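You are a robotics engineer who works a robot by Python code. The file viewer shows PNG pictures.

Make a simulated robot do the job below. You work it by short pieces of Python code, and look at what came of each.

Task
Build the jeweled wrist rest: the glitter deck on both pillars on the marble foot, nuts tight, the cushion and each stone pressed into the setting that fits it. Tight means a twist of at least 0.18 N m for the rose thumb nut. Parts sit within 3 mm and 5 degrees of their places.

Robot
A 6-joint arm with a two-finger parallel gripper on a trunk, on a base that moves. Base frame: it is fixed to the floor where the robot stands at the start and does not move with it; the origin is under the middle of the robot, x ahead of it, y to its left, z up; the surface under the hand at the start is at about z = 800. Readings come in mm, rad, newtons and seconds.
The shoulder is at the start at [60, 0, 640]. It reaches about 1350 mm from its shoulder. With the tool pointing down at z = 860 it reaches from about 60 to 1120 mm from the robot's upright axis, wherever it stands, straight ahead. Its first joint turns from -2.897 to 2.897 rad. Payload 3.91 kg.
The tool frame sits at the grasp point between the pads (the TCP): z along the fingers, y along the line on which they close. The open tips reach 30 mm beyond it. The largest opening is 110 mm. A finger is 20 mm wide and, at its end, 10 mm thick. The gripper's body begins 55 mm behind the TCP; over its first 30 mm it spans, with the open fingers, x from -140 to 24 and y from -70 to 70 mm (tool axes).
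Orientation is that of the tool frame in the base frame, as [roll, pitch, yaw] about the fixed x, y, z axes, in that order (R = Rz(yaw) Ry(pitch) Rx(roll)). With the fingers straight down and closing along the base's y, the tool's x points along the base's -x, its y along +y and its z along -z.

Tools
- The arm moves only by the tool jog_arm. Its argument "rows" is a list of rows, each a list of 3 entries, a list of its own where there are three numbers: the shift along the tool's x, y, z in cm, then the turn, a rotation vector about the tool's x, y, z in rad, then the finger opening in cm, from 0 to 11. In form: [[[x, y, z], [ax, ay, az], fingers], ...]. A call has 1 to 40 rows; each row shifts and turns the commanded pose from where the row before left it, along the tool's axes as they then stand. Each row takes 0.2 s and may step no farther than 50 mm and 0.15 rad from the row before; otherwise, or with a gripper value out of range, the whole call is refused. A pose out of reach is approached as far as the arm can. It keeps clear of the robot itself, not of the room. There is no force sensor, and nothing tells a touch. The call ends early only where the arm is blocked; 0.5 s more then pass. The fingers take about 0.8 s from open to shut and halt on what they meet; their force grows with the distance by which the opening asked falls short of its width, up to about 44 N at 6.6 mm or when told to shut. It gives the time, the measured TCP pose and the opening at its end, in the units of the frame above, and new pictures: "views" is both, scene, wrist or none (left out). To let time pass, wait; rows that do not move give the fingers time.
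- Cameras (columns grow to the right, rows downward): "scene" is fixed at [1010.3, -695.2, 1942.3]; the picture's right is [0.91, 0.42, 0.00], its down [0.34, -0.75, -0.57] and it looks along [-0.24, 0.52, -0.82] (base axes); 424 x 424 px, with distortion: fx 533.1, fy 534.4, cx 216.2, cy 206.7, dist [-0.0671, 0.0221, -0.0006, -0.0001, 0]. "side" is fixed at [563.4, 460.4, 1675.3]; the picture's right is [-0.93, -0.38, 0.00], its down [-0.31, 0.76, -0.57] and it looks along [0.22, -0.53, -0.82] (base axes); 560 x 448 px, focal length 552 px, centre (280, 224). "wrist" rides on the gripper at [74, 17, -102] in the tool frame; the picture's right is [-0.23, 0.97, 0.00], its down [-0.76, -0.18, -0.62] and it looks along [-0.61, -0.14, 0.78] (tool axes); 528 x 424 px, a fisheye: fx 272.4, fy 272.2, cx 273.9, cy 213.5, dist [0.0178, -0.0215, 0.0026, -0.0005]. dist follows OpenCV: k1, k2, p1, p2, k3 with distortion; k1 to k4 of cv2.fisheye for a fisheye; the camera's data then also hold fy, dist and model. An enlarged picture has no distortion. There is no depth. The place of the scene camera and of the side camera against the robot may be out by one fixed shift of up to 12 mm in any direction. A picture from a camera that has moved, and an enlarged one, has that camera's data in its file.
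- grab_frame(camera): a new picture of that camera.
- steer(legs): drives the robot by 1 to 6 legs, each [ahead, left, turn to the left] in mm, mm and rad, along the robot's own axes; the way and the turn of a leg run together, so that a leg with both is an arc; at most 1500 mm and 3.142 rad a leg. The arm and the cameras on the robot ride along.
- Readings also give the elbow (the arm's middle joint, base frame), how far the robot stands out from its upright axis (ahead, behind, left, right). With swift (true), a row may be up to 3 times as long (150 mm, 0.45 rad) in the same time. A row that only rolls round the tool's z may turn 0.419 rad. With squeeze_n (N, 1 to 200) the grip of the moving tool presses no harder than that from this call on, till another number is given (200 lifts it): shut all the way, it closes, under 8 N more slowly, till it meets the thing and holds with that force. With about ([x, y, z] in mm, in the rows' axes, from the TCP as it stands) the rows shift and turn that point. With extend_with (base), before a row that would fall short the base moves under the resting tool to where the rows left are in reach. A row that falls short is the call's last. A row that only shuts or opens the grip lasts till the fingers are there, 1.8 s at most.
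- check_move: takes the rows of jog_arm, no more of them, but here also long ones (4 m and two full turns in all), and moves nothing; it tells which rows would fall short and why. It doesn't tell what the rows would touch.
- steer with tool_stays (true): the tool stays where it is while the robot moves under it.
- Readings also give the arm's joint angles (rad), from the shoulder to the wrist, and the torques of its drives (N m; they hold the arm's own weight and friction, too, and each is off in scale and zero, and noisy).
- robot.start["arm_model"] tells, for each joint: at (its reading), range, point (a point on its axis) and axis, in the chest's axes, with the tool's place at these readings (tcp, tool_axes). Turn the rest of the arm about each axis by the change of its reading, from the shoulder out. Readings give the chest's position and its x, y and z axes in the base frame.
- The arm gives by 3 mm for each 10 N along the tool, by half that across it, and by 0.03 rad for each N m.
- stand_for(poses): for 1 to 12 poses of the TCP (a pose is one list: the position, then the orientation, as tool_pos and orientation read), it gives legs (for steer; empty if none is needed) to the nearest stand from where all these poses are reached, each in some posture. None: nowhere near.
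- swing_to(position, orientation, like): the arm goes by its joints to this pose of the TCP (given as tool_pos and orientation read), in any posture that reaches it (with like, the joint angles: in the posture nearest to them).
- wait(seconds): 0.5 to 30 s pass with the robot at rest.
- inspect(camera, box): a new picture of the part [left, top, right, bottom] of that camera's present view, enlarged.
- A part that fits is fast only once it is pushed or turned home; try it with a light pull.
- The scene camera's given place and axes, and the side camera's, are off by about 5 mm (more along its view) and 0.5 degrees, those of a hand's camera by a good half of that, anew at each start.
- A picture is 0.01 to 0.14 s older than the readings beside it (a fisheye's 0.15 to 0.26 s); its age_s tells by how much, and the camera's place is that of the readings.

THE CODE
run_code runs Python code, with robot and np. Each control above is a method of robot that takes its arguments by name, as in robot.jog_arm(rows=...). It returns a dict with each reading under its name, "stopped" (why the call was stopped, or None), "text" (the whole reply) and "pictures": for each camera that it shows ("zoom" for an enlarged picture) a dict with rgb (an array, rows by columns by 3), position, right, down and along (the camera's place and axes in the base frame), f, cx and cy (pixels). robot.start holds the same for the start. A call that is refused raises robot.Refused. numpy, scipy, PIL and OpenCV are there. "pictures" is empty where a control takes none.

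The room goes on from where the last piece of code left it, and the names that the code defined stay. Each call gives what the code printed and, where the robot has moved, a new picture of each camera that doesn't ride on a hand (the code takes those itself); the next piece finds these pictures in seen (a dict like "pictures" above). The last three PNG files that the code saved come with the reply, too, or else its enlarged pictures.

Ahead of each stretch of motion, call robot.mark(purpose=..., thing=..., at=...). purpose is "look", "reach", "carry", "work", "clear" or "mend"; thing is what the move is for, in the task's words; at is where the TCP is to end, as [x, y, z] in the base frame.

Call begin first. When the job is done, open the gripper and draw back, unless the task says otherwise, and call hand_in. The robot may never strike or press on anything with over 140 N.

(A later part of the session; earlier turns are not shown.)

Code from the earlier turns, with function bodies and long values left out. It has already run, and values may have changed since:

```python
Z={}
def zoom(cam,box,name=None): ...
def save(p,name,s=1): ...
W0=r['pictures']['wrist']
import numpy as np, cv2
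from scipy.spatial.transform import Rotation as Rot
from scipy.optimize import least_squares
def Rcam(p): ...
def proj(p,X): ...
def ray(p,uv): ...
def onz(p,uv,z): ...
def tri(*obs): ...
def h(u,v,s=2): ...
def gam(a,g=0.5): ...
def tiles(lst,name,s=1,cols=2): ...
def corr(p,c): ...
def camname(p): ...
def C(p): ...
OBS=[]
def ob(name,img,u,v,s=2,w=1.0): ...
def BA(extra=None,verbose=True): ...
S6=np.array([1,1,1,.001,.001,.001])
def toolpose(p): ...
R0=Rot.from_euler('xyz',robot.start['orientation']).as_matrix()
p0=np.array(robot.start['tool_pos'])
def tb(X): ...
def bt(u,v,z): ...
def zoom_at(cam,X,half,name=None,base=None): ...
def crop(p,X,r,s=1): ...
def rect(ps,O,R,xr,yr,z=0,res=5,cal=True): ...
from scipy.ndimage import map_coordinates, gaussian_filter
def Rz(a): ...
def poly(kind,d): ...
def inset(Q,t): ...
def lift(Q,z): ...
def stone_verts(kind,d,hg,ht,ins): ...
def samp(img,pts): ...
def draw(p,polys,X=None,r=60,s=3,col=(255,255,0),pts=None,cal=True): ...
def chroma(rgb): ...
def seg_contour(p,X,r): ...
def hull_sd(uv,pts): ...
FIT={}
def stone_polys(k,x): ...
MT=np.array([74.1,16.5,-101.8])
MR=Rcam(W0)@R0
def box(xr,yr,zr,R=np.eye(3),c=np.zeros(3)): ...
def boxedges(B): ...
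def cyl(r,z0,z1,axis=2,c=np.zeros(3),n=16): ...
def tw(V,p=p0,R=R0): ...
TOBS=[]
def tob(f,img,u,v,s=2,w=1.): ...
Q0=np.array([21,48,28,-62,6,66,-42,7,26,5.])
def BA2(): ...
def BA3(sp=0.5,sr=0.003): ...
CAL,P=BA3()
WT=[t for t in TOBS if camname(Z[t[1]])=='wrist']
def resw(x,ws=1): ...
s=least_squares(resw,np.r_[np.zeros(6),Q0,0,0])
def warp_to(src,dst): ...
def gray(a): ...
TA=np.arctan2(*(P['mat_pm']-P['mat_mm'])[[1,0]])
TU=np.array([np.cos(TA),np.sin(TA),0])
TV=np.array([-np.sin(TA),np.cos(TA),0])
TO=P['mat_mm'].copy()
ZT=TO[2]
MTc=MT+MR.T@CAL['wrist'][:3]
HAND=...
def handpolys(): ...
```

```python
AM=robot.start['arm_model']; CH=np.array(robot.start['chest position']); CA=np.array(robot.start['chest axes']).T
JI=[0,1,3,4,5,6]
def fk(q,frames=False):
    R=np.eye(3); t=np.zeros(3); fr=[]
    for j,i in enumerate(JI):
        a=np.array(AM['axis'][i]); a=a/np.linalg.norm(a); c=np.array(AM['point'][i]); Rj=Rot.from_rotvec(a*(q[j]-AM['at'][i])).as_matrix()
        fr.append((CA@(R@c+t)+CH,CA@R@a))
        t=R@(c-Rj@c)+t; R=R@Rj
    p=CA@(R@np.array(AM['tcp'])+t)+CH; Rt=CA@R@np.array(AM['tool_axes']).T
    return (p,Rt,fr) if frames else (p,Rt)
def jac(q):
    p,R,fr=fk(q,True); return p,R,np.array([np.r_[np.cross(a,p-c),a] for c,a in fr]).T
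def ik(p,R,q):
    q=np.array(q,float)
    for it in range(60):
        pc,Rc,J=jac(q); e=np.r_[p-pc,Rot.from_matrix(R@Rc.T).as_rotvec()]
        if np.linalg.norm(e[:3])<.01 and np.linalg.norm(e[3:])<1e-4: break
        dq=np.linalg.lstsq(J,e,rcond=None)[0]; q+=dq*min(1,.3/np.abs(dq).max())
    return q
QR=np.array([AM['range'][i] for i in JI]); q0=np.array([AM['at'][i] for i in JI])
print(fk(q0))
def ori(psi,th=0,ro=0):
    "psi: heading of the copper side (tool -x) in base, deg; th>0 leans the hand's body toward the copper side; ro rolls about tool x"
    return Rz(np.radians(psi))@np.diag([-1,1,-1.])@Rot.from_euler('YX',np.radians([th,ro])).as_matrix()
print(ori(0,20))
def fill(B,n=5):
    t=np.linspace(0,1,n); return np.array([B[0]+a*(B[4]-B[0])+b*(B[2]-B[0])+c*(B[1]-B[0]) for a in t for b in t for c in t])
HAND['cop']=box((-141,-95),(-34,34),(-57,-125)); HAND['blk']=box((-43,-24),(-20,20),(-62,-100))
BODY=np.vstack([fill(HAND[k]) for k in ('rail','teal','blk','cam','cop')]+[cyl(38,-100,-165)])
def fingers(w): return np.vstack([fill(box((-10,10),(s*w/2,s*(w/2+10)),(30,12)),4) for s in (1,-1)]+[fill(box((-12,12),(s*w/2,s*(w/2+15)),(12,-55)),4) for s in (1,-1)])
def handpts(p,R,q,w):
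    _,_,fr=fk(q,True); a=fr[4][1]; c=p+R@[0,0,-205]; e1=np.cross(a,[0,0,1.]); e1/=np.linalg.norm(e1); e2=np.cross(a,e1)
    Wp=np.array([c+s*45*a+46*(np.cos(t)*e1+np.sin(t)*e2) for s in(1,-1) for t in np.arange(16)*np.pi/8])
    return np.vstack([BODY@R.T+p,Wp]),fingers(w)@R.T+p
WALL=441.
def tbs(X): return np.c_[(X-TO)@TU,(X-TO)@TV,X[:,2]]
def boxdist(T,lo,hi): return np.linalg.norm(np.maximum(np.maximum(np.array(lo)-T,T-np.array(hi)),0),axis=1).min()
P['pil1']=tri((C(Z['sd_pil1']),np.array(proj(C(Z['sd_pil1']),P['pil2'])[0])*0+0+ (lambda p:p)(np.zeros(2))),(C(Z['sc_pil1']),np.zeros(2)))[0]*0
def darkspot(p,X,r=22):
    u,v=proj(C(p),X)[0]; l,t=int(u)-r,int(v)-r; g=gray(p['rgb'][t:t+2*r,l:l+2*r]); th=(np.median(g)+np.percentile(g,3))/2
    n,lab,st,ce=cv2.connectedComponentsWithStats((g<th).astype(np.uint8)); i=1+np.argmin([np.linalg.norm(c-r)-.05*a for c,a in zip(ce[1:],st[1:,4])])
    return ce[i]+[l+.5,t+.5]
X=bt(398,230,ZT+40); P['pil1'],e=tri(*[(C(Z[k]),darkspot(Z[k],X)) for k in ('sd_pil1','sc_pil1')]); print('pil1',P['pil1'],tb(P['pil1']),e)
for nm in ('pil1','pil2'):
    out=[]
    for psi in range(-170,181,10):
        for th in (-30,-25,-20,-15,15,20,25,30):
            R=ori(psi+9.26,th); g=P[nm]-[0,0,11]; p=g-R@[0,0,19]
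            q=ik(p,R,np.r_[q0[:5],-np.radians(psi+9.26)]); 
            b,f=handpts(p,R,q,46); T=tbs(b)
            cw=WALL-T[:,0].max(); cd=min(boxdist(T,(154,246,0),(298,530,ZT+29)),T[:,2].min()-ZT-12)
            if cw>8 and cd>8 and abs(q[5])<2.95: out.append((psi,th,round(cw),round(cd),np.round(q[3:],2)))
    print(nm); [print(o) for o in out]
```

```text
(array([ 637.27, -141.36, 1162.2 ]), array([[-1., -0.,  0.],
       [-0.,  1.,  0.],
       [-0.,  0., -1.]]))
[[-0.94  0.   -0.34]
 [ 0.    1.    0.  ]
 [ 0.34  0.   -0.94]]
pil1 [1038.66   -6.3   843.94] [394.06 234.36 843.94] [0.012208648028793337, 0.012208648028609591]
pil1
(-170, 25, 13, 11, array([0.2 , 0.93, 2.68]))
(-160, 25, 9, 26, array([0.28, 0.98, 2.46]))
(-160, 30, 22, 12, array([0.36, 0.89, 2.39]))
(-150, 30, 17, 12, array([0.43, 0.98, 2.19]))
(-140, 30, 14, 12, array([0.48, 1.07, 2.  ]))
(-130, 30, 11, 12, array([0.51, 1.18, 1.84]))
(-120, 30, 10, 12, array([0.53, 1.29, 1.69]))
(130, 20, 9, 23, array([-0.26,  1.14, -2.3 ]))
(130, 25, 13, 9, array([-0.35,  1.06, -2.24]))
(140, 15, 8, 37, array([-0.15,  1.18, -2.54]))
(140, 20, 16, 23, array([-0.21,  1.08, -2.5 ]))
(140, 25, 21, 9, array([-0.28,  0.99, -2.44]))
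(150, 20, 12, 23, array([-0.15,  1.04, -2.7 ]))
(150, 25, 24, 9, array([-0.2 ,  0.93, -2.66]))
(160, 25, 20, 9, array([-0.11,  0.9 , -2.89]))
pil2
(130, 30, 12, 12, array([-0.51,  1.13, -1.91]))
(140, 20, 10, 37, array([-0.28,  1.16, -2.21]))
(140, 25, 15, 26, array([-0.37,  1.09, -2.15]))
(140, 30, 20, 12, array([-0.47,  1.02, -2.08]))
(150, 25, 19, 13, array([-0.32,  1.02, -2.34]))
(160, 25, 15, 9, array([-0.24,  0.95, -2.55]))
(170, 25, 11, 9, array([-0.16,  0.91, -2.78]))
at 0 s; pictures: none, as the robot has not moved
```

```python
from scipy.interpolate import PchipInterpolator
import pickle
TD=np.degrees(TA)
# state: [x,y,z,psi,th,ro,w]  (psi in base degrees)
def st2pose(s): return np.array(s[:3]),ori(*s[3:6])
def pose2st(p,R,psi_hint,w):
    M=np.diag([-1,1,-1.])@R   # = Rz(-psi) Ry(th) Rx(ro)
    a,th,ro=np.degrees(Rot.from_matrix(M).as_euler('ZYX')); psi=-a; psi+=360*round((psi_hint-psi)/360)
    return np.r_[p,psi,th,ro,w]
CUR=pose2st(p0,R0,0,110); QC=q0.copy(); LOG=[]; LAST=robot.start
def plan(wps,vmax=42,wmax=0.135,start=None,ease=2.5,tail=None,rmin=1):
    S=np.array([CUR if start is None else start]+[np.array(w,float) for w in wps])
    def cost(A): 
        d=np.diff(A,axis=0); return np.maximum(np.linalg.norm(d[:,:3],axis=1)/vmax,np.radians(np.linalg.norm(d[:,3:6],axis=1))/wmax)
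    t=np.r_[0,np.cumsum(np.sqrt(cost(S)+1e-4))]
    D=(PchipInterpolator(t,S) if len(S)>2 else (lambda x:S[0]+np.outer(x/t[-1],S[1]-S[0])))(np.linspace(0,t[-1],400))
    s=np.r_[0,np.cumsum(cost(D)+1e-7)]; L=s[-1]
    a=1/ease  # speed gain per row
    ss=np.linspace(0,L,600); v=np.minimum(1,np.sqrt(2*a*np.maximum(np.minimum(ss,L-ss),L/1200)))
    T=np.r_[0,np.cumsum(np.diff(ss)/((v[1:]+v[:-1])/2))]; n=max(rmin,int(np.ceil(T[-1]-.15)))
    sk=np.interp(np.arange(1,n+1)/n*T[-1],T,ss)
    out=np.stack([np.interp(sk,s,D[:,i]) for i in range(7)],1); out[-1]=S[-1]
    return out
def rows_of(path,start=None):
    p,R=st2pose(CUR if start is None else start); rows=[]
    for s in path:
        p2,R2=st2pose(s); rows.append([[round(float(x),5) for x in R.T@(p2-p)/10],[round(float(x),6) for x in Rot.from_matrix(R.T@R2).as_rotvec()],round(float(np.clip(s[6],0,110))/10,3)]); p,R=p2,R2
    return rows
def audit(path,verbose=True):
    q=QC.copy(); out=[]
    for s in path:
        p,R=st2pose(s); q=ik(p,R,q); b,f=handpts(p,R,q,s[6]); T=tbs(b); F=tbs(f)
        out.append((WALL-max(T[:,0].max(),F[:,0].max()),T[:,2].min()-ZT,F[:,2].min()-ZT,np.minimum(q-QR[:,0],QR[:,1]-q).min()))
    out=np.array(out)
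    if verbose: print('rows',len(path),'min wall %.0f body-z %.0f tip-z %.1f joint margin %.2f'%tuple(out.min(0)),'q end',q)
    return out
def meas(r=None):
    r=r or LAST; return pose2st(np.array(r['tool_pos']),Rot.from_euler('xyz',r['orientation']).as_matrix(),CUR[3],r['grip_width'])
def run(path,quiet=False,**kw):
    global CUR,QC,LAST
    path=np.atleast_2d(path)
    r=robot.jog_arm(rows=rows_of(path),**kw); CUR=path[-1].copy(); LAST=r; QC=np.array(r['joint angles'])[JI]
    m=meas(); LOG.append((CUR.copy(),m,QC.copy(),np.array(r['joint torques'])[JI],r['t']))
    if not quiet or r['stopped']: print('t %.1f'%r['t'],'stopped:',r['stopped'],'| meas',m,'| meas-cmd',(m-CUR)[:6],'| tq',np.array(r['joint torques'])[JI])
    return r
def at(g,psi,th,w,tz=30,tx=0,ro=0):
    "state with the tool point (tx,0,tz) at g"
    return np.r_[np.array(g)-ori(psi,th,ro)@[tx,0,tz],psi,th,ro,w]
def up(s,dz,w=None,back=0):
    s=np.array(s,float); s[2]+=dz; s[:3]-=ori(*s[3:6])[:,2]*back
    if w is not None: s[6]=w
    return s
G1=at(P['pil1']-[0,0,11],145+TD,23,44,19); PRE=up(G1,15,back=35)
mid=np.r_[900,-35,990,125,16,0,55]
path=plan([mid,PRE]); o=audit(path); print(np.c_[path,o]); audit([G1])
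print(robot.check_move(rows=rows_of(np.vstack([path,plan([G1],start=PRE)])))['text'])
```

```text
rows 23 min wall 29 body-z 91 tip-z 62.2 joint margin 0.27 q end [-0.04  0.53  1.19 -0.21  1.06 -2.58]
[[ 645.44 -141.05 1157.5     1.9     0.15   -0.2   109.07  312.26  408.31  323.31    0.27]
 [ 653.35 -137.28 1152.82    6.87    0.66   -0.19  106.81  304.59  403.44  318.56    0.27]
 [ 665.25 -131.66 1145.72   14.22    1.43   -0.18  103.48  289.15  395.15  311.35    0.27]
 [ 677.73 -125.85 1138.19   21.77    2.23   -0.16  100.05  272.67  385.63  303.71    0.27]
 [ 690.49 -119.98 1130.39   29.32    3.04   -0.15   96.63  258.61  375.8   295.81    0.27]
 [ 703.54 -114.05 1122.31   36.87    3.87   -0.13   93.23  247.01  365.64  287.63    0.28]
 [ 716.93 -108.06 1113.92   44.42    4.72   -0.12   89.83  237.84  355.11  279.15    0.29]
 [ 730.69 -102.   1105.19   51.97    5.59   -0.1    86.44  231.03  344.19  270.33    0.3 ]
 [ 744.86  -95.84 1096.1    59.51    6.48   -0.09   83.06  226.44  332.83  261.14    0.31]
 [ 759.5   -89.59 1086.59   67.05    7.4    -0.07   79.71  223.87  320.98  251.55    0.33]
 [ 774.67  -83.22 1076.61   74.59    8.34   -0.06   76.37  223.06  308.58  241.49    0.36]
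 [ 790.45  -76.72 1066.11   82.12    9.32   -0.05   73.05  223.7   295.56  230.91    0.39]
 [ 806.94  -70.05 1055.     89.65   10.34   -0.03   69.77  224.68  281.81  219.73    0.42]
 [ 824.28  -63.19 1043.18   97.17   11.4    -0.02   66.52  211.1   267.22  207.84    0.46]
 [ 842.64  -56.09 1030.52  104.68   12.53   -0.01   63.32  192.91  251.63  195.11    0.51]
 [ 862.27  -48.69 1016.81  112.18   13.72   -0.01   60.18  172.85  234.79  181.35    0.55]
 [ 883.53  -40.89 1001.77  119.67   15.01   -0.     57.12  152.49  216.38  166.27    0.61]
 [ 906.93  -32.57  985.    127.13   16.42    0.     54.16  131.29  195.89  149.46    0.67]
 [ 932.3   -23.92  966.26  134.58   17.93    0.     51.25  108.64  173.16  130.7     0.72]
 [ 960.26  -14.85  944.91  141.99   19.57    0.     48.38   84.56  147.45  109.35    0.61]
 [ 990.56   -5.56  921.07  148.91   21.33    0.     45.81   57.58  118.95   85.55    0.51]
 [1011.18    0.46  904.52  152.84   22.51    0.     44.45   37.17   99.24   69.04    0.44]
 [1019.66    2.86  897.65  154.26   23.      0.     44.     28.73   91.08   62.19    0.42]]
rows 1 min wall 18 body-z 44 tip-z 15.0 joint margin 0.43 q end [-0.03  0.57  1.23 -0.22  1.   -2.57]
every row is in reach
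at 0 s; pictures: scene, side
```

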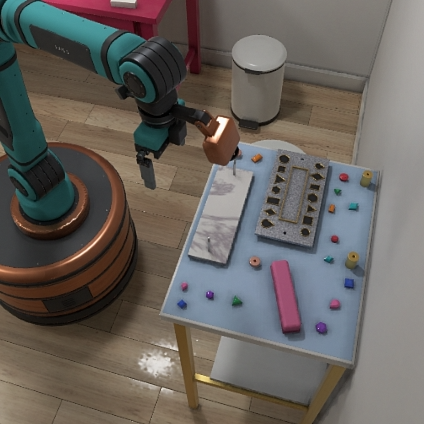

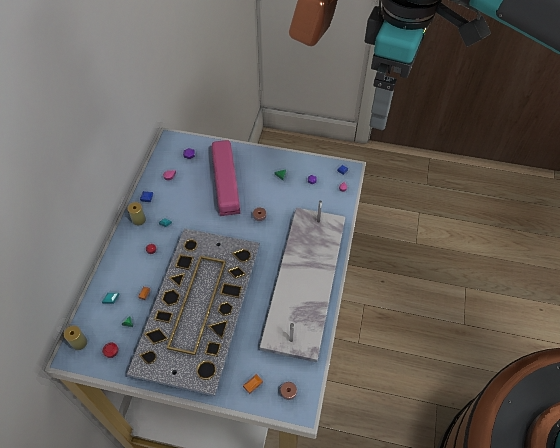

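```python
FT_sd=[zoom_at('side',bt(61,v,ZT+15),37) for v in (185,240,295,350,405)]
FT_sc=[zoom_at('scene',bt(61,v,ZT+15),35) for v in (185,240,295,350,405)]
for n in ('stud1','stud2','nut1','nut2','pil2'):
    zoom_at('side',P[n]-[0,0,25*(n[0]=='s')],36,'sd_'+n); zoom_at('scene',P[n]-[0,0,25*(n[0]=='s')],35,'sc_'+n)
robot.mark(purpose='reach',thing='pillar',at=[round(float(x),1) for x in G1[:3]])
r=run(path,views='wrist'); W=r['pictures']['wrist']; save(W,'a.png',2); print(r['text'])
```

```text
t 6.2 stopped: None | meas [1017.9     3.7   898.7   154.27   23.15   -0.49   44.3 ] | meas-cmd [-1.76  0.84  1.05  0.02  0.15 -0.49] | tq [  0.13 -37.25 -35.69  -0.49  -0.58  -0.29]
t: 6.2
tool_pos: [1017.9, 3.7, 898.7]
orientation: [3.133, -0.404, -0.449]
grip_width: 44.3
joint angles: [-0.045, 0.517, 0.0, 1.21, -0.222, 1.063, -2.573]
joint torques: [0.13, -37.25, -1.79, -35.69, -0.49, -0.58, -0.29]
elbow: [393.6, 13.4, 1133.3]
joints allow a turn about the tool's z of: [5.585, -0.349]
robot x, y, heading: [-1.8, 2.4, 0.004]
stands out: [1055.0, 304.0, 305.0, 305.0]
chest position: [62.4, 1.1, 638.7]
chest axes: [[1.0, 0.0, -0.0054], [0.0, 1.0, -0.0002], [0.0054, 0.0002, 1.0]]
at 6 s; pictures: scene, side, a.png
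```

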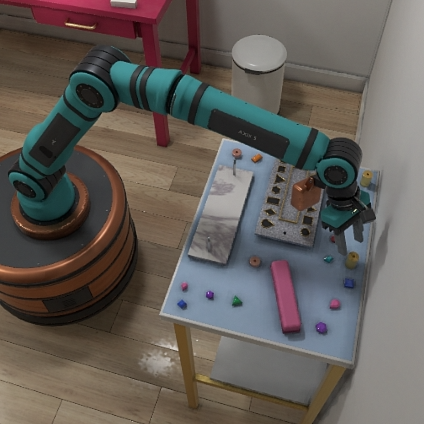

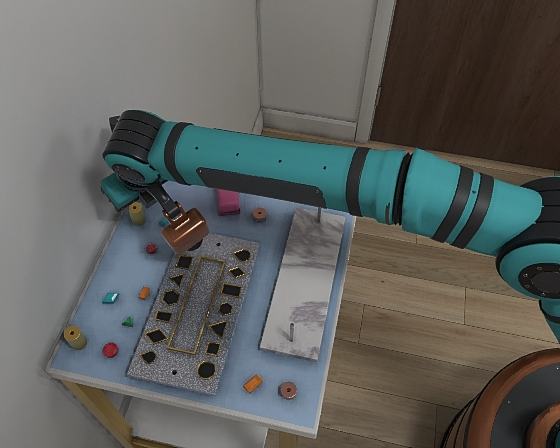

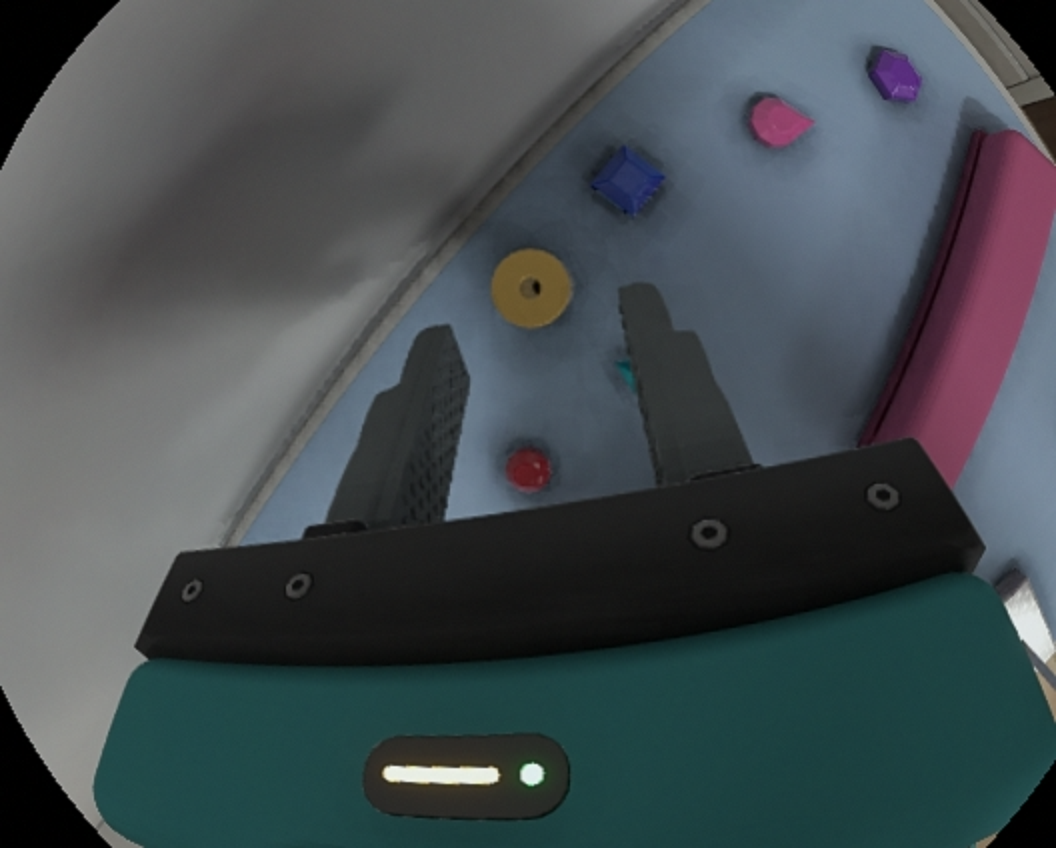

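```python
def circ(c,r,n=32): t=np.arange(n)*2*np.pi/n; return np.array(c)+r*np.stack([np.cos(t),np.sin(t),0*t],1)
def wz(X,name=None,half=44): return zoom_at('wrist',X,half,name,base=W)
wz(P['pil1'],'w1_pil')
for k in ('sqL','dropL','hexL','rndS'): wz(np.r_[FIT[k][:2]+[2.5,0.5],ZT+5],'w1_'+k)
zoom('wrist',[195,150,283,238],'w1_fm'); zoom('wrist',[285,130,373,218],'w1_fp')
m=meas(); pm,Rm=st2pose(m)
fp=[tw([[10,s*22,30],[-10,s*22,30],[-10,s*22,-20],[10,s*22,-20]],pm,Rm) for s in (1,-1)]
tiles([draw(Z['w1_pil'],[circ(P['pil1'],13.5),circ(P['pil1'],4),circ(P['pil1']-[0,0,40],4)],s=1),Z['w1_sqL'],Z['w1_dropL'],Z['w1_hexL'],draw(Z['w1_fm'],fp,s=1),draw(Z['w1_fp'],fp,s=1)],'a.png',cols=3)
tiles([zoom('scene',[315,175,395,275],'x1'),zoom('side',[85,150,200,245],'x2')],'b.png',1.5)
```

```text
at 6 s; pictures: a.png, b.png
```

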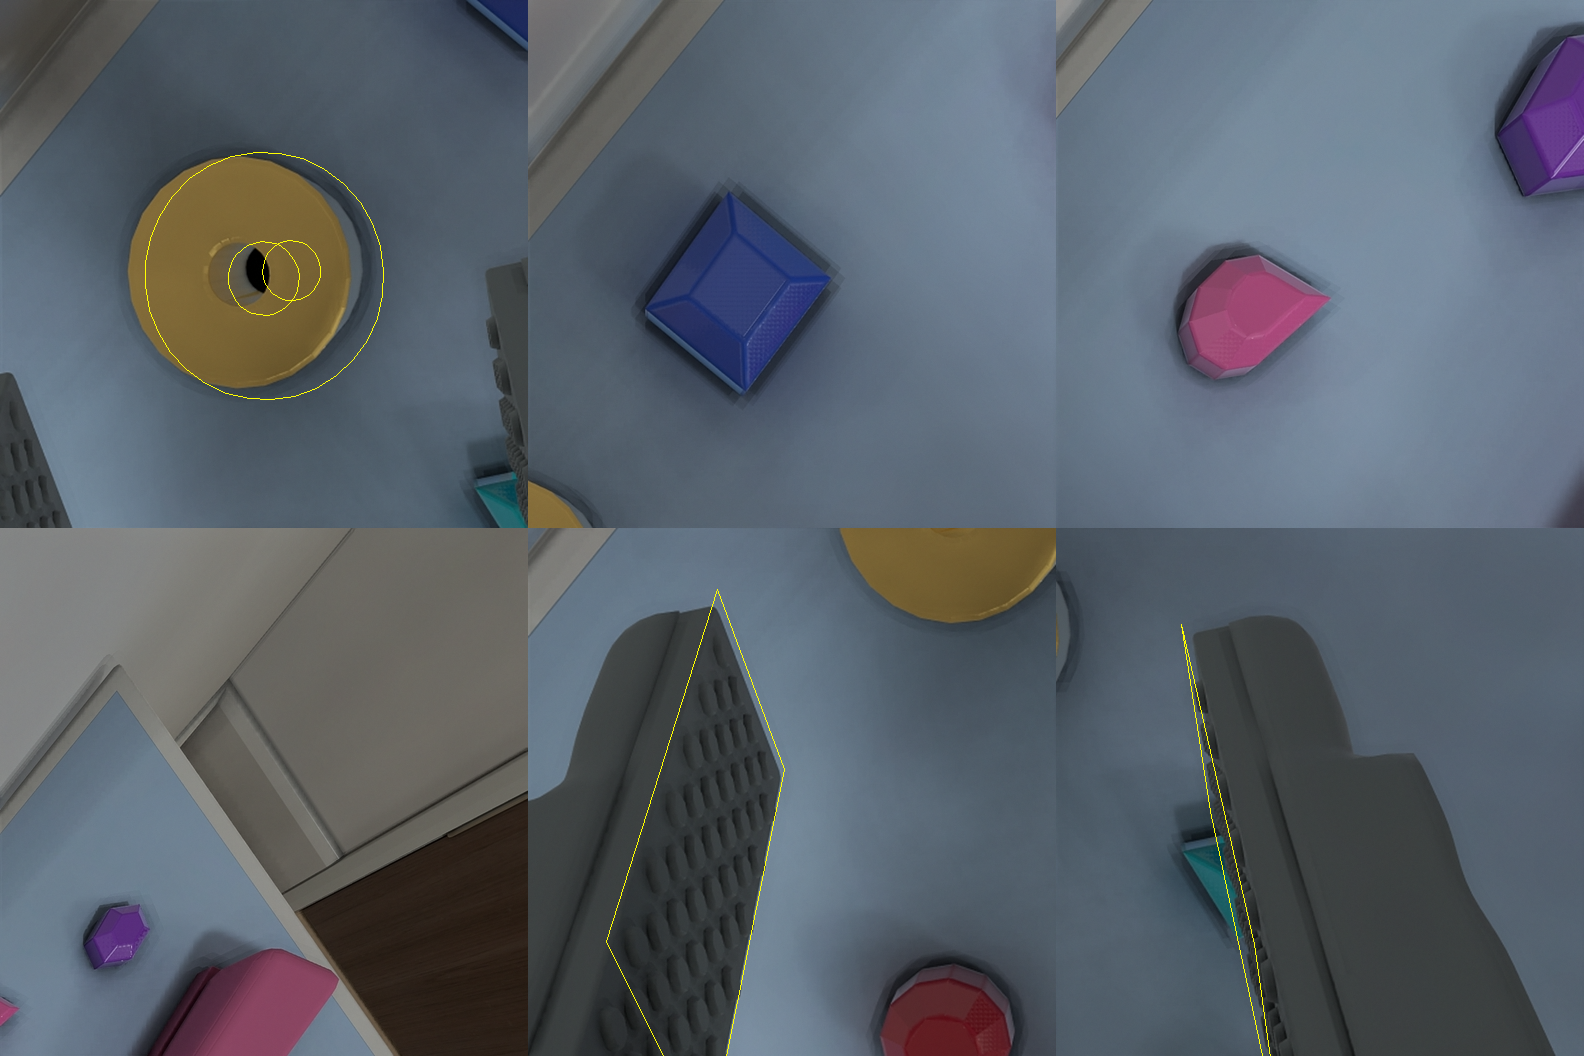

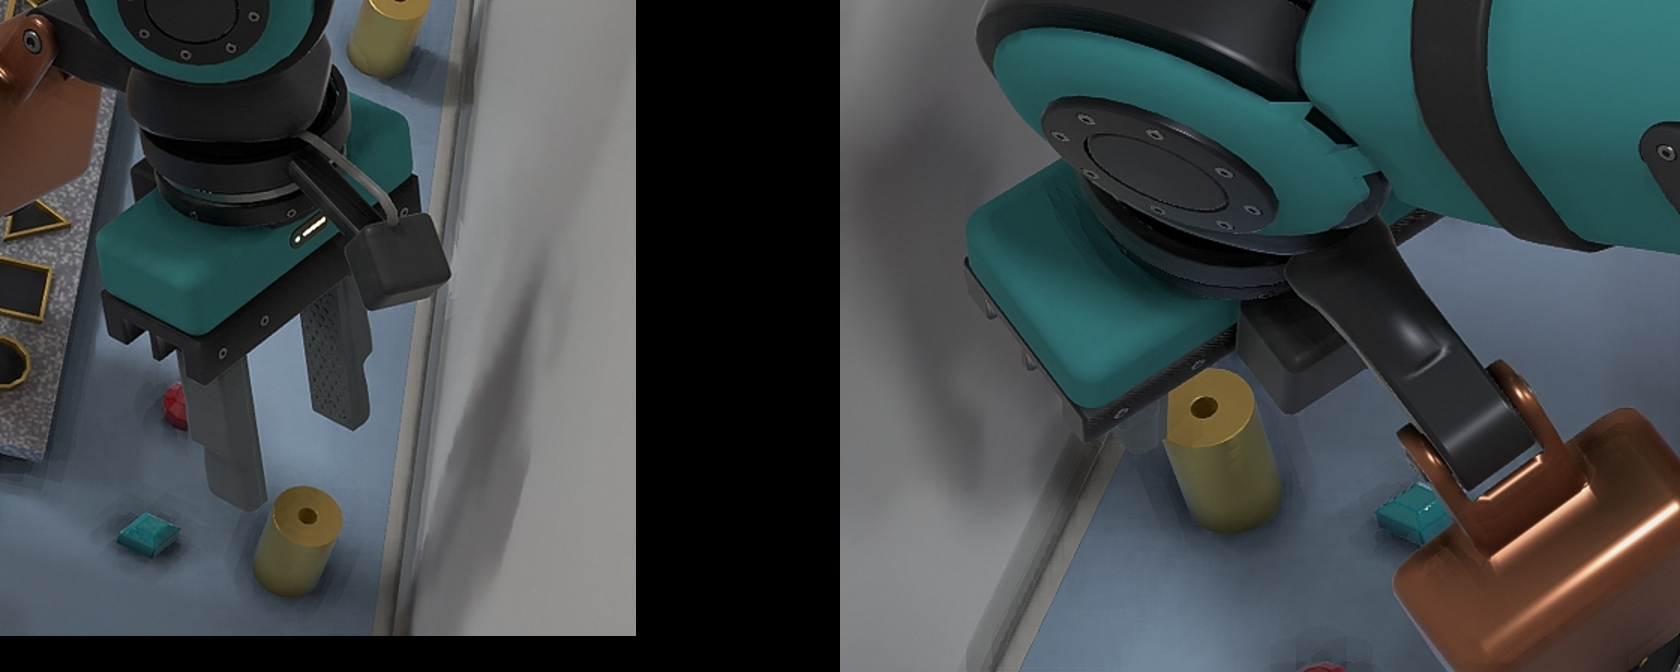

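```python
STN={}   # station -> reading pose
IMST={}  # image -> station
def station(name,imgs,Wp=None):
    if name not in STN: STN[name]=toolpose(Wp if Wp is not None else W)
    for i in imgs: IMST[i]=name
MT=np.array([74.,17.,-102.]); 
# refine nominal mount from the two readings
for Wp,r_ in ((W0,robot.start),(W,LAST)):
    R_=Rot.from_euler('xyz',r_['orientation']).as_matrix(); print(R_.T@(Wp['position']-r_['tool_pos']),Rot.from_matrix(Rcam(Wp)@R_).as_rotvec()*1000)
MR=Rot.from_matrix([Rcam(Wp)@Rot.from_euler('xyz',r_['orientation']).as_matrix() for Wp,r_ in ((W0,robot.start),(W,LAST))]).mean().as_matrix()
MT=np.mean([Rot.from_euler('xyz',r_['orientation']).as_matrix().T@(Wp['position']-r_['tool_pos']) for Wp,r_ in ((W0,robot.start),(W,LAST))],0)
station('s0',[k for k in Z if k.startswith('w0_')]+['sc_f','sd_f'],W0); station('s1',[k for k in Z if k.startswith('w1_')]+['x1','x2'])
tob(lambda q:[q[0],q[1],q[3]],'x1',222,353,1.5); tob(lambda q:[q[0],q[2],q[3]],'x1',264,321,1.5); tob(lambda q:[q[0],-q[1],q[3]],'x1',404,212,1.5)
tob(lambda q:[-q[0],-q[1],q[3]],'x2',281,412,1.5,.5); tob(lambda q:[-q[0],-q[2],q[3]],'x2',358,363,1.5,.5)
for k in ('sd_pil1','sc_pil1'): OBS.append(('pil1',k,darkspot(Z[k],P['pil1']),1))
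ob('pil1','w1_pil',238.5,272,1,.5); ob('mat_pm','w1_hexL',117,163,1)
# sqL girdle corners
for n,uv,a,b in [('sqA',(729-528,192),(829-594,91),(822-594,86)),('sqB',(830-528,279),(791-594,216),(819-594,205)),('sqC',(744-528,392),(639-594,197),(669-594,190)),('sqD',(646-528,313),(680-594,77),(676-594,64))]: pass
def croppt(p,X,r,s,u,v,cal=None):
    uu,vv=proj(corr(p,CAL_OLD[camname(p)]),X)[0]; return np.array([int(uu)-r+(u+.5)/s,int(vv)-r+(v+.5)/s])
from scipy.sparse import lil_matrix
def BA4(sp=0.5,sr=0.003,show=True,intr=False,wt=1.):
    names=sorted({o[0] for o in OBS}); X0=np.array([P[n] if n in P else tri(*[(C(Z[o[1]]),o[2]) for o in OBS if o[0]==n])[0] for n in names]); idx={n:i for i,n in enumerate(names)}
    sn=list(STN); ns=len(sn)
    ims=sorted({o[1] for o in OBS}|{o[1] for o in TOBS})
    grp={im:[o for o in OBS if o[1]==im] for im in ims}; tg={im:[o for o in TOBS if o[1]==im] for im in ims}
    def unpack(x): return {'scene':x[0:6]*S6,'side':x[6:12]*S6,'wrist':x[12:18]*S6},x[18:21],x[21:31],x[31:35],x[35:35+6*ns].reshape(-1,6)*S6,x[35+6*ns:].reshape(-1,3)
    def res(x,lab=None):
        cal,sh,q,ki,e,X=unpack(x); r=[]
        for im in ims:
            c=corr(Z[im],cal[camname(Z[im])])
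            if im in IMST:
                pp,RR=STN[IMST[im]]; ee=e[sn.index(IMST[im])]; E=Rot.from_rotvec(ee[3:]).as_matrix()
                if camname(Z[im])=='wrist':
                    c['position']=pp+ee[:3]+E@(c['position']-pp)
                    for a in ('right','down','along'): c[a]=E@c[a]
            pts=[X[idx[o[0]]] for o in grp[im]]+[tw(o[0](q),pp+ee[:3],E@RR) for o in tg[im]]
            uv=proj(c,pts)
            if camname(Z[im])=='wrist':
                n=(uv-[c['cx'],c['cy']])/c['f']; n=n*(1+ki[0]/1e3+ki[3]/1e3*(n**2).sum(1,keepdims=True))+ki[1:3]/1e3; uv=n*c['f']+[c['cx'],c['cy']]
            d=(uv-[o[2] for o in grp[im]+tg[im]])*np.array([o[3] for o in grp[im]]+[o[3]*(wt if camname(Z[im])=='wrist' else 1) for o in tg[im]])[:,None]/.6
            r+=list(d.ravel())
            if lab is not None: lab.append((im,d))
        for k in ['scene','side']:
            R=Rcam(robot.start['pictures'][k]); r+=list((cal[k][:3]-R@sh)/[3,3,6]); r+=list(cal[k][3:]/0.006)
        r+=list(sh/6); r+=list(cal['wrist'][:3]/[1.8,1.8,3]); r+=list(cal['wrist'][3:]/0.0035); r+=list((e/[sp,sp,sp,sr,sr,sr]).ravel()); r+=list(ki/(10 if intr else .001))
        z=[X[idx[n],2] for n in names if n.startswith('mat')]; r+=list((np.array(z)-np.mean(z))/0.1)
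        return np.array(r)
    s=least_squares(res,np.r_[CAL['scene']/S6,CAL['side']/S6,CAL['wrist']/S6,0,0,0,[24.9,44,24.2,-64.4,5.5,67.5,-45.7,6.9,24.5,8.3],np.zeros(4+6*ns),X0.ravel()],loss='soft_l1',f_scale=2,x_scale='jac',max_nfev=25)
    cal,sh,q,ki,e,X=unpack(s.x)
    for k in cal: print(k,cal[k][:3],np.degrees(cal[k][3:]))
    print('shift',sh,'q',q,'ki',ki,'cost',s.cost); print(e/S6)
    lab=[]; res(s.x,lab)
    if show: print([(im,np.round(np.abs(d).max(),1)) for im,d in lab if np.abs(d).max()>1.5])
    return cal,{n:X[idx[n]] for n in names},dict(zip(sn,e))
for kw in (dict(),dict(intr=True),dict(wt=.2)):
    c_,P_,E_=BA4(**kw); print(P_['pil1'],P_['mat_mm'],np.linalg.norm(P_['mat_pm']-P_['mat_mm']),np.linalg.norm(P_['hole1']-P_['hole2']),'\n')
```

```text
[  74.14   16.47 -101.82] [  476.2    601.42 -1719.43]
[  73.55   17.42 -101.63] [  477.21   603.78 -1718.99]
scene [2.53 9.03 5.25] [ 0.17 -0.49 -0.17]
side [ 2.5   5.01 12.68] [-0.27 -0.06 -0.15]
wrist [1.96 2.   4.08] [ 0.   -0.07 -0.3 ]
shift [ 1.   -2.23 -9.82] q [ 23.9   45.17  24.79 -63.78   5.51  69.95 -47.14   6.92  24.23   8.29] ki [ 0.  0. -0.  0.] cost 158.3275269191965
[[ 0.23  0.37 -0.18  2.11 -2.19 -0.75]
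 [-0.24 -0.35  0.24  1.46 -2.06 -1.15]]
[('sc_f', np.float64(1.5)), ('sd_c1', np.float64(1.6)), ('sd_f', np.float64(2.3)), ('w0_fm', np.float64(2.1)), ('w0_fp', np.float64(6.2)), ('w0_near', np.float64(1.6)), ('w0_s1', np.float64(16.7)), ('w0_s2', np.float64(7.7)), ('x1', np.float64(2.2))]
[1041.66   -4.09  839.45] [ 688.25 -303.1   799.2 ] 433.2563501803281 243.20741367307903 

scene [1.63 9.37 5.74] [ 0.17 -0.44 -0.18]
side [ 2.44  5.1  12.84] [-0.28 -0.06 -0.13]
wrist [2.12 1.68 3.85] [ 0.23  0.02 -0.24]
shift [  0.71  -2.47 -10.18] q [ 23.66  45.41  24.96 -63.39   5.51  70.47 -47.27   6.93  24.26   8.25] ki [ 2.71  3.97 -6.12  4.19] cost 152.30316968294176
[[ 0.18  0.54 -0.21  3.7  -0.29  0.67]
 [-0.18 -0.51  0.27 -1.04 -2.48  0.02]]
[('sc_f', np.float64(1.8)), ('sd_c1', np.float64(1.7)), ('sd_f', np.float64(2.4)), ('w0_fm', np.float64(2.1)), ('w0_fp', np.float64(6.6)), ('w0_near', np.float64(1.7)), ('w0_s1', np.float64(13.1)), ('w0_s2', np.float64(7.9)), ('x1', np.float64(1.7))]
[1041.81   -4.13  839.12] [ 688.36 -303.06  798.84] 433.2133339568994 243.29453857058837 

scene [0.15 8.85 4.52] [ 0.22 -0.39 -0.16]
side [ 1.38  4.64 10.55] [-0.25  0.02 -0.12]
wrist [2.16 3.06 2.44] [-0.02 -0.06 -0.1 ]
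shift [ 0.49 -2.46 -9.03] q [ 23.33  45.83  25.14 -65.35   5.5   71.11 -49.74   6.82  22.74   8.37] ki [ 0. -0. -0.  0.] cost 32.64907216721092
[[-0.07  0.4  -0.12  0.16 -0.54  0.85]
 [ 0.06 -0.38  0.17  1.4  -2.19  1.55]]
[('sd_c1', np.float64(1.8)), ('w0_fp', np.float64(1.5)), ('w0_s1', np.float64(1.9))]
[1041.19   -4.04  841.16] [ 687.55 -302.85  801.03] 433.1952483614244 243.36096264118524
at 6 s; pictures: none, as the robot has not moved
```

```python
TOBS_ALL=list(TOBS)
TOBS=[t for t in TOBS_ALL if not (t[1]=='w0_fp' and t[3]==.3)]
for kw in (dict(),dict(intr=True)):
    c_,P_,E_=BA4(**kw); print(P_['pil1'],P_['mat_mm'],np.linalg.norm(P_['mat_pm']-P_['mat_mm']),np.linalg.norm(P_['hole1']-P_['hole2']),'\n')
TOBS=[t for t in TOBS_ALL if not (t[1] in('w0_s1','w0_s2'))]
for kw in (dict(),):
    c_,P_,E_=BA4(**kw); print(P_['pil1'],P_['mat_mm'],np.linalg.norm(P_['mat_pm']-P_['mat_mm']),np.linalg.norm(P_['hole1']-P_['hole2']),'\n')
# vanishing check: rays of four screws
for t in TOBS_ALL[:4]:
    o,d=ray(Z[t[1]],t[2]); d=R0.T@d; print(d/abs(d[0]))
```

```text
scene [-0.8  10.36  5.26] [ 0.26 -0.34  0.  ]
side [-0.24  5.82 11.51] [-0.24  0.11  0.03]
wrist [2.29 2.16 3.58] [ 0.1  -0.02  0.27]
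shift [  0.85  -2.53 -10.68] q [ 23.32  45.9   25.19 -63.7    5.5   71.27 -48.38   7.25  25.55   8.37] ki [ 0.  0. -0.  0.] cost 31.884661176400375
[[-0.    0.45 -0.01 -4.32 -1.29  2.51]
 [-0.   -0.43  0.07  3.72 -2.13  3.82]]
[('sd_c1', np.float64(1.6)), ('sd_f', np.float64(2.7))]
[1041.62   -4.82  839.6 ] [ 686.88 -302.53  799.55] 433.28771657823336 243.4213306262311 

scene [-0.86 10.49  5.47] [ 0.26 -0.33  0.  ]
side [-0.15  5.74 11.67] [-0.25  0.1   0.03]
wrist [2.34 2.02 3.6 ] [ 0.18 -0.02  0.27]
shift [  0.83  -2.64 -10.78] q [ 23.28  45.93  25.22 -63.53   5.5   71.37 -48.31   7.25  25.52   8.35] ki [ 0.54  0.69 -2.48  1.55] cost 31.329230666238583
[[-0.01  0.51 -0.02 -3.55 -0.47  3.05]
 [ 0.   -0.49  0.07  2.67 -2.33  4.11]]
[('sd_c1', np.float64(1.6)), ('sd_f', np.float64(2.7))]
[1041.66   -4.81  839.41] [ 686.94 -302.52  799.33] 433.2812433127467 243.37793769647513 

scene [0.06 7.13 4.48] [ 0.08 -0.39 -0.34]
side [ 2.81  4.26 11.15] [-0.3  -0.09 -0.27]
wrist [1.06 1.76 3.69] [-0.14  0.22 -0.6 ]
shift [-0.36 -2.19 -8.08] q [ 23.54  45.89  25.25 -64.91   5.52  70.71 -48.35   7.13  23.82   8.32] ki [ 0. -0. -0. -0.] cost 60.5123464090261
[[ 0.11 -0.06  0.02  2.65 -0.92 -5.66]
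 [-0.11  0.08  0.03  0.79 -0.74 -2.42]]
[('sd_c1', np.float64(2.6)), ('sd_f', np.float64(1.9)), ('w0_fm', np.float64(2.9)), ('w0_fp', np.float64(3.0)), ('w0_near', np.float64(1.7))]
[1041.77   -3.39  839.9 ] [ 688.81 -303.57  799.45] 433.7340227449098 243.5568101001646 

[-1.   -1.38  0.78]
[-1.   -0.94  0.79]
[-1.    0.15  0.79]
[-1.    0.6   0.79]
at 6 s; pictures: none, as the robot has not moved
```

```python
TOBS=[t for t in TOBS_ALL if not (t[1]=='w0_fp' and t[3]==.3)]
CAL,P,E_=BA4(show=False)
def settable():
    global TA,TU,TV,TO,ZT,TD
    TA=np.mean([np.arctan2(*(P[a]-P[b])[[1,0]]) for a,b in (('mat_pm','mat_mm'),('mat_pp','mat_mp'))]); TU=np.array([np.cos(TA),np.sin(TA),0]); TV=np.array([-np.sin(TA),np.cos(TA),0]); TO=P['mat_mm'].copy(); ZT=TO[2]; TD=np.degrees(TA)
settable()
for n in P: print(n,P[n],tb(P[n])-[0,0,ZT])
def truepose(s):
    pp,RR=STN[s]; e=E_[s]; return pp+e[:3],Rot.from_rotvec(e[3:]).as_matrix()@RR
def fkst(r):
    global CH,CA
    o=CH,CA; CH=np.array(r['chest position']); CA=np.array(r['chest axes']).T; p,R=fk(np.array(r['joint angles'])[JI]); CH,CA=o
    U,_,V=np.linalg.svd(R); return pose2st(p,U@V,CUR[3],0)
print('true s0',pose2st(*truepose('s0'),0,0),'read',meas(robot.start),'fk',fkst(robot.start))
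print('true s1',pose2st(*truepose('s1'),150,0),'read',meas(),'fk',fkst(LAST),'cmd',CUR)
for im,pts in [('sc_wall',[(388,289),(316,745)]),('sd_wall',[(637,601),(588,748)])]:
    for uv in pts: print(im,'floor',tb(onz(C(Z[im]),h(*uv),0)))
print(TD)
```

```text
scene [-0.8  10.36  5.26] [ 0.26 -0.34  0.  ]
side [-0.24  5.82 11.51] [-0.24  0.11  0.03]
wrist [2.29 2.16 3.58] [ 0.1  -0.02  0.27]
shift [  0.85  -2.53 -10.68] q [ 23.32  45.9   25.19 -63.7    5.5   71.27 -48.38   7.25  25.55   8.37] ki [ 0.  0. -0.  0.] cost 31.884661176400375
[[-0.    0.45 -0.01 -4.32 -1.29  2.51]
 [-0.   -0.43  0.07  3.72 -2.13  3.82]]
dk_mm [801.73 -30.99 821.4 ] [157.06 249.5   21.85]
dk_mp [756.43 247.81 821.22] [157.24 531.96  21.67]
dk_pm [942.14  -7.53 822.08] [299.43 250.05  22.53]
dk_pp [896.61 271.27 821.5 ] [299.37 532.54  21.95]
fr_mm [840.2   30.21 827.66] [204.89 303.71  28.11]
fr_mp [812.53 202.25 828.52] [205.28 477.97  28.97]
fr_pm [885.94  39.04 827.25] [251.45 305.07  27.7 ]
fr_pp [858.09 209.43 828.45] [251.4  477.72  28.9 ]
ft_mm [ 676.56 -149.65  814.9 ] [ 14.43 152.54  15.35]
ft_mp [630.74 134.13 814.6 ] [ 14.89 440.    15.05]
ft_pm [ 770.04 -134.08  814.57] [109.19 152.86  15.02]
ft_pp [723.19 149.5  815.23] [108.61 440.28  15.68]
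hole1 [868.63   0.07 821.55] [228.09 269.39  22.  ]
hole2 [829.52 240.33 821.67] [228.17 512.81  22.12]
mat_mm [ 686.88 -302.53  799.55] [0. 0. 0.]
mat_mp [599.06 233.04 799.57] [ -0.45 542.72   0.02]
mat_pm [1114.53 -232.83  799.56] [433.29  -0.06   0.01]
mat_pp [1027.05  302.92  799.55] [433.21 542.78   0.  ]
nut1 [830.12 -98.21 814.17] [174.27 178.59  14.62]
nut2 [655.08 196.26 813.64] [ 48.91 497.4   14.09]
pil1 [1041.62   -4.82  839.6 ] [398.04 236.72  40.05]
pil2 [1006.06  249.21  839.88] [403.84 493.16  40.33]
stud1 [ 719.69 -120.09  876.86] [ 61.76 174.77  77.31]
stud2 [680.48 120.58 876.17] [ 61.8  418.62  76.62]
true s0 [ 641.8  -142.56 1159.39    0.     -0.07    0.01    0.  ] read [ 642.2  -142.6  1159.4    -0.15   -0.06   -0.21  110.  ] fk [ 637.41 -141.18 1162.09    0.02   -0.23   -0.06    0.  ]
true s1 [1017.39    3.05  898.61  154.38   23.11   -0.19    0.  ] read [1017.9     3.7   898.7   154.27   23.15   -0.49   44.3 ] fk [1014.17    5.14  902.05  154.33   23.32   -0.37    0.  ] cmd [1019.66    2.86  897.65  154.26   23.      0.     44.  ]
sc_wall floor [ 430.68 1745.06    0.  ]
sc_wall floor [ 434.84 1254.16    0.  ]
sd_wall floor [ 431.08 -822.23    0.  ]
sd_wall floor [ 430.75 -726.98    0.  ]
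9.264738410927865
at 6 s; pictures: none, as the robot has not moved
```

```python
WALL=443.
CUR=pose2st(*truepose('s1'),150,44)
G1=at(P['pil1']-[0,0,11],145+TD,23,44,19)
path=plan([G1],vmax=22,ease=2); audit(path)
robot.mark(purpose='reach',thing='pillar',at=[round(float(x),1) for x in G1[:3]])
r=run(np.vstack([path,up(G1,0,w=0)]),views='wrist',squeeze_n=35); W=r['pictures']['wrist']
wz(P['pil1'],'w2_pil')
tiles([W,draw(Z['w2_pil'],[circ(P['pil1'],12.8),circ(P['pil1'],3.7)],s=1),zoom('scene',[315,195,395,285],'x3')],'a.png',cols=3)
```

```text
rows 5 min wall 16 body-z 44 tip-z 15.0 joint margin 0.42 q end [-0.04  0.57  1.22 -0.22  1.   -2.57]
t 8.6 stopped: None | meas [1035.8     0.6   847.2   154.05   22.8     0.15   23.7 ] | meas-cmd [ 0.87  2.19  1.11 -0.22 -0.2   0.15] | tq [ -0.03 -38.57 -35.82  -0.68  -0.68  -0.24]
at 9 s; pictures: scene, side, a.png
```

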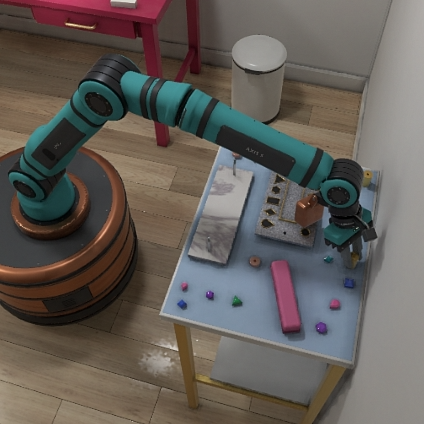

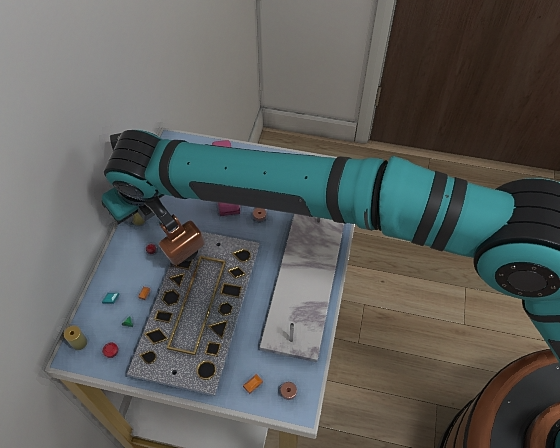

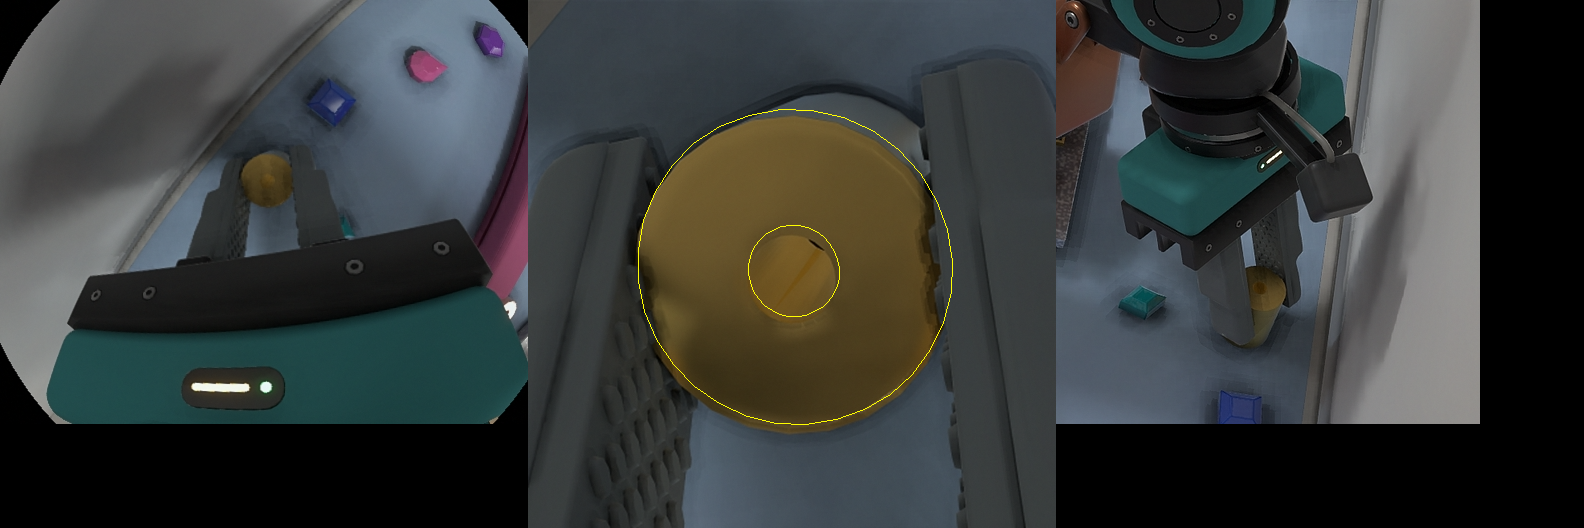

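```python
def inhand_cam(p,X):
    "world point seen in calibrated wrist picture p -> tool frame"
    pp,RR=toolpose(p); return RR.T@(np.array(X)-pp)
def edge_circle(p,c,r,n=48,sr=8,sel=None,fn=None):
    "edge points of a horizontal circle; returns pixel points"
    q=C(p); uv=proj(q,circ(c,r,n)); cen=proj(q,c)[0]; nn=uv-cen; nn/=np.linalg.norm(nn,axis=1)[:,None]
    ts=np.arange(-sr,sr+.01,.25); img=gaussian_filter((fn or (lambda a:a.astype(float)))(p['rgb']),(.7,.7,0))
    pr=samp(img,uv[:,None]+nn[:,None]*ts[None,:,None]); g=np.linalg.norm(np.gradient(pr,axis=1),axis=2); i=g.argmax(1)
    return uv+nn*ts[i][:,None],g.max(1)
def fit_circle(p,c,r,sr=10,fn=None,free_r=True):
    c=np.array(c,float)
    for it in range(3):
        pts,g=edge_circle(p,c,r,72,sr,fn=fn); q=C(p); X=np.array([onz(q,a,c[2]) for a in pts])[g>.3*np.median(g)]
        s=least_squares(lambda x:np.linalg.norm(X[:,:2]-x[:2],axis=1)-(x[2] if free_r else r),np.r_[c[:2],r],loss='cauchy',f_scale=.1); c[:2]=s.x[:2]; r=s.x[2]; sr=max(4,sr*.6)
    return c,r,np.median(np.abs(s.fun))
yel=lambda a:(chroma(a)@[1,0.3,-1.3])[...,None]*100
c,rad,e=fit_circle(Z['w2_pil'],P['pil1'],12.8,14,yel); print(c,rad,e); PH=inhand_cam(Z['w2_pil'],c); print('top in tool',PH)
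print(fit_circle(Z['w1_pil'],P['pil1'],12.8,14,yel))
def hold(Xtop,psi,th,PH,w=0): return np.r_[np.array(Xtop)-ori(psi,th)@PH,psi,th,0,w]
S1=P['stud1']; H1=hold(S1+[26,6,40+14],140+TD,23,PH); F1=hold([S1[0],S1[1],P['ft_mm'][2]+40],140+TD,23,PH)
w1=up(CUR,28); w1[:3]-=TU*6; w2=up(CUR,70); w2[:3]-=TU*50+TV*8; w3=(w2+H1)/2; w3[2]=H1[2]+12
path=plan([w1,w2,w3,H1],vmax=36); audit(path)
robot.mark(purpose='carry',thing='pillar',at=[round(float(x),1) for x in F1[:3]])
r=run(path,views='wrist'); W=r['pictures']['wrist']
wz(S1-[0,0,0],'w3_stud'); wz(tw(PH,*toolpose(W)),'w3_pil')
tiles([W,draw(Z['w3_stud'],[circ(S1,3),circ(S1-[0,0,62],3)],s=1),draw(Z['w3_pil'],[circ(tw(PH,*toolpose(W)),rad)],s=1),zoom_at('scene',S1+[10,0,15],35,'x4'),zoom_at('side',S1+[10,0,15],37,'x5')],'a.png',cols=3)
```

```text
[1041.31   -4.21  839.6 ] 12.914388446306482 0.029886527719457767
top in tool [4.46 0.09 9.14]
(array([1041.31,   -4.57,  839.6 ]), np.float64(12.985042585160318), np.float64(0.030705659346961234))
rows 13 min wall 21 body-z 52 tip-z 23.2 joint margin 0.37 q end [ 0.11  0.05  1.79 -0.2   0.94 -2.63]
t 11.7 stopped: None | meas [ 740.5  -109.8   936.7   149.63   23.15    0.15   23.7 ] | meas-cmd [ 1.36  0.29 -0.84  0.37  0.15  0.15] | tq [  0.29 -18.92 -35.23  -0.73  -0.72  -0.23]
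at 12 s; pictures: scene, side, a.png
```

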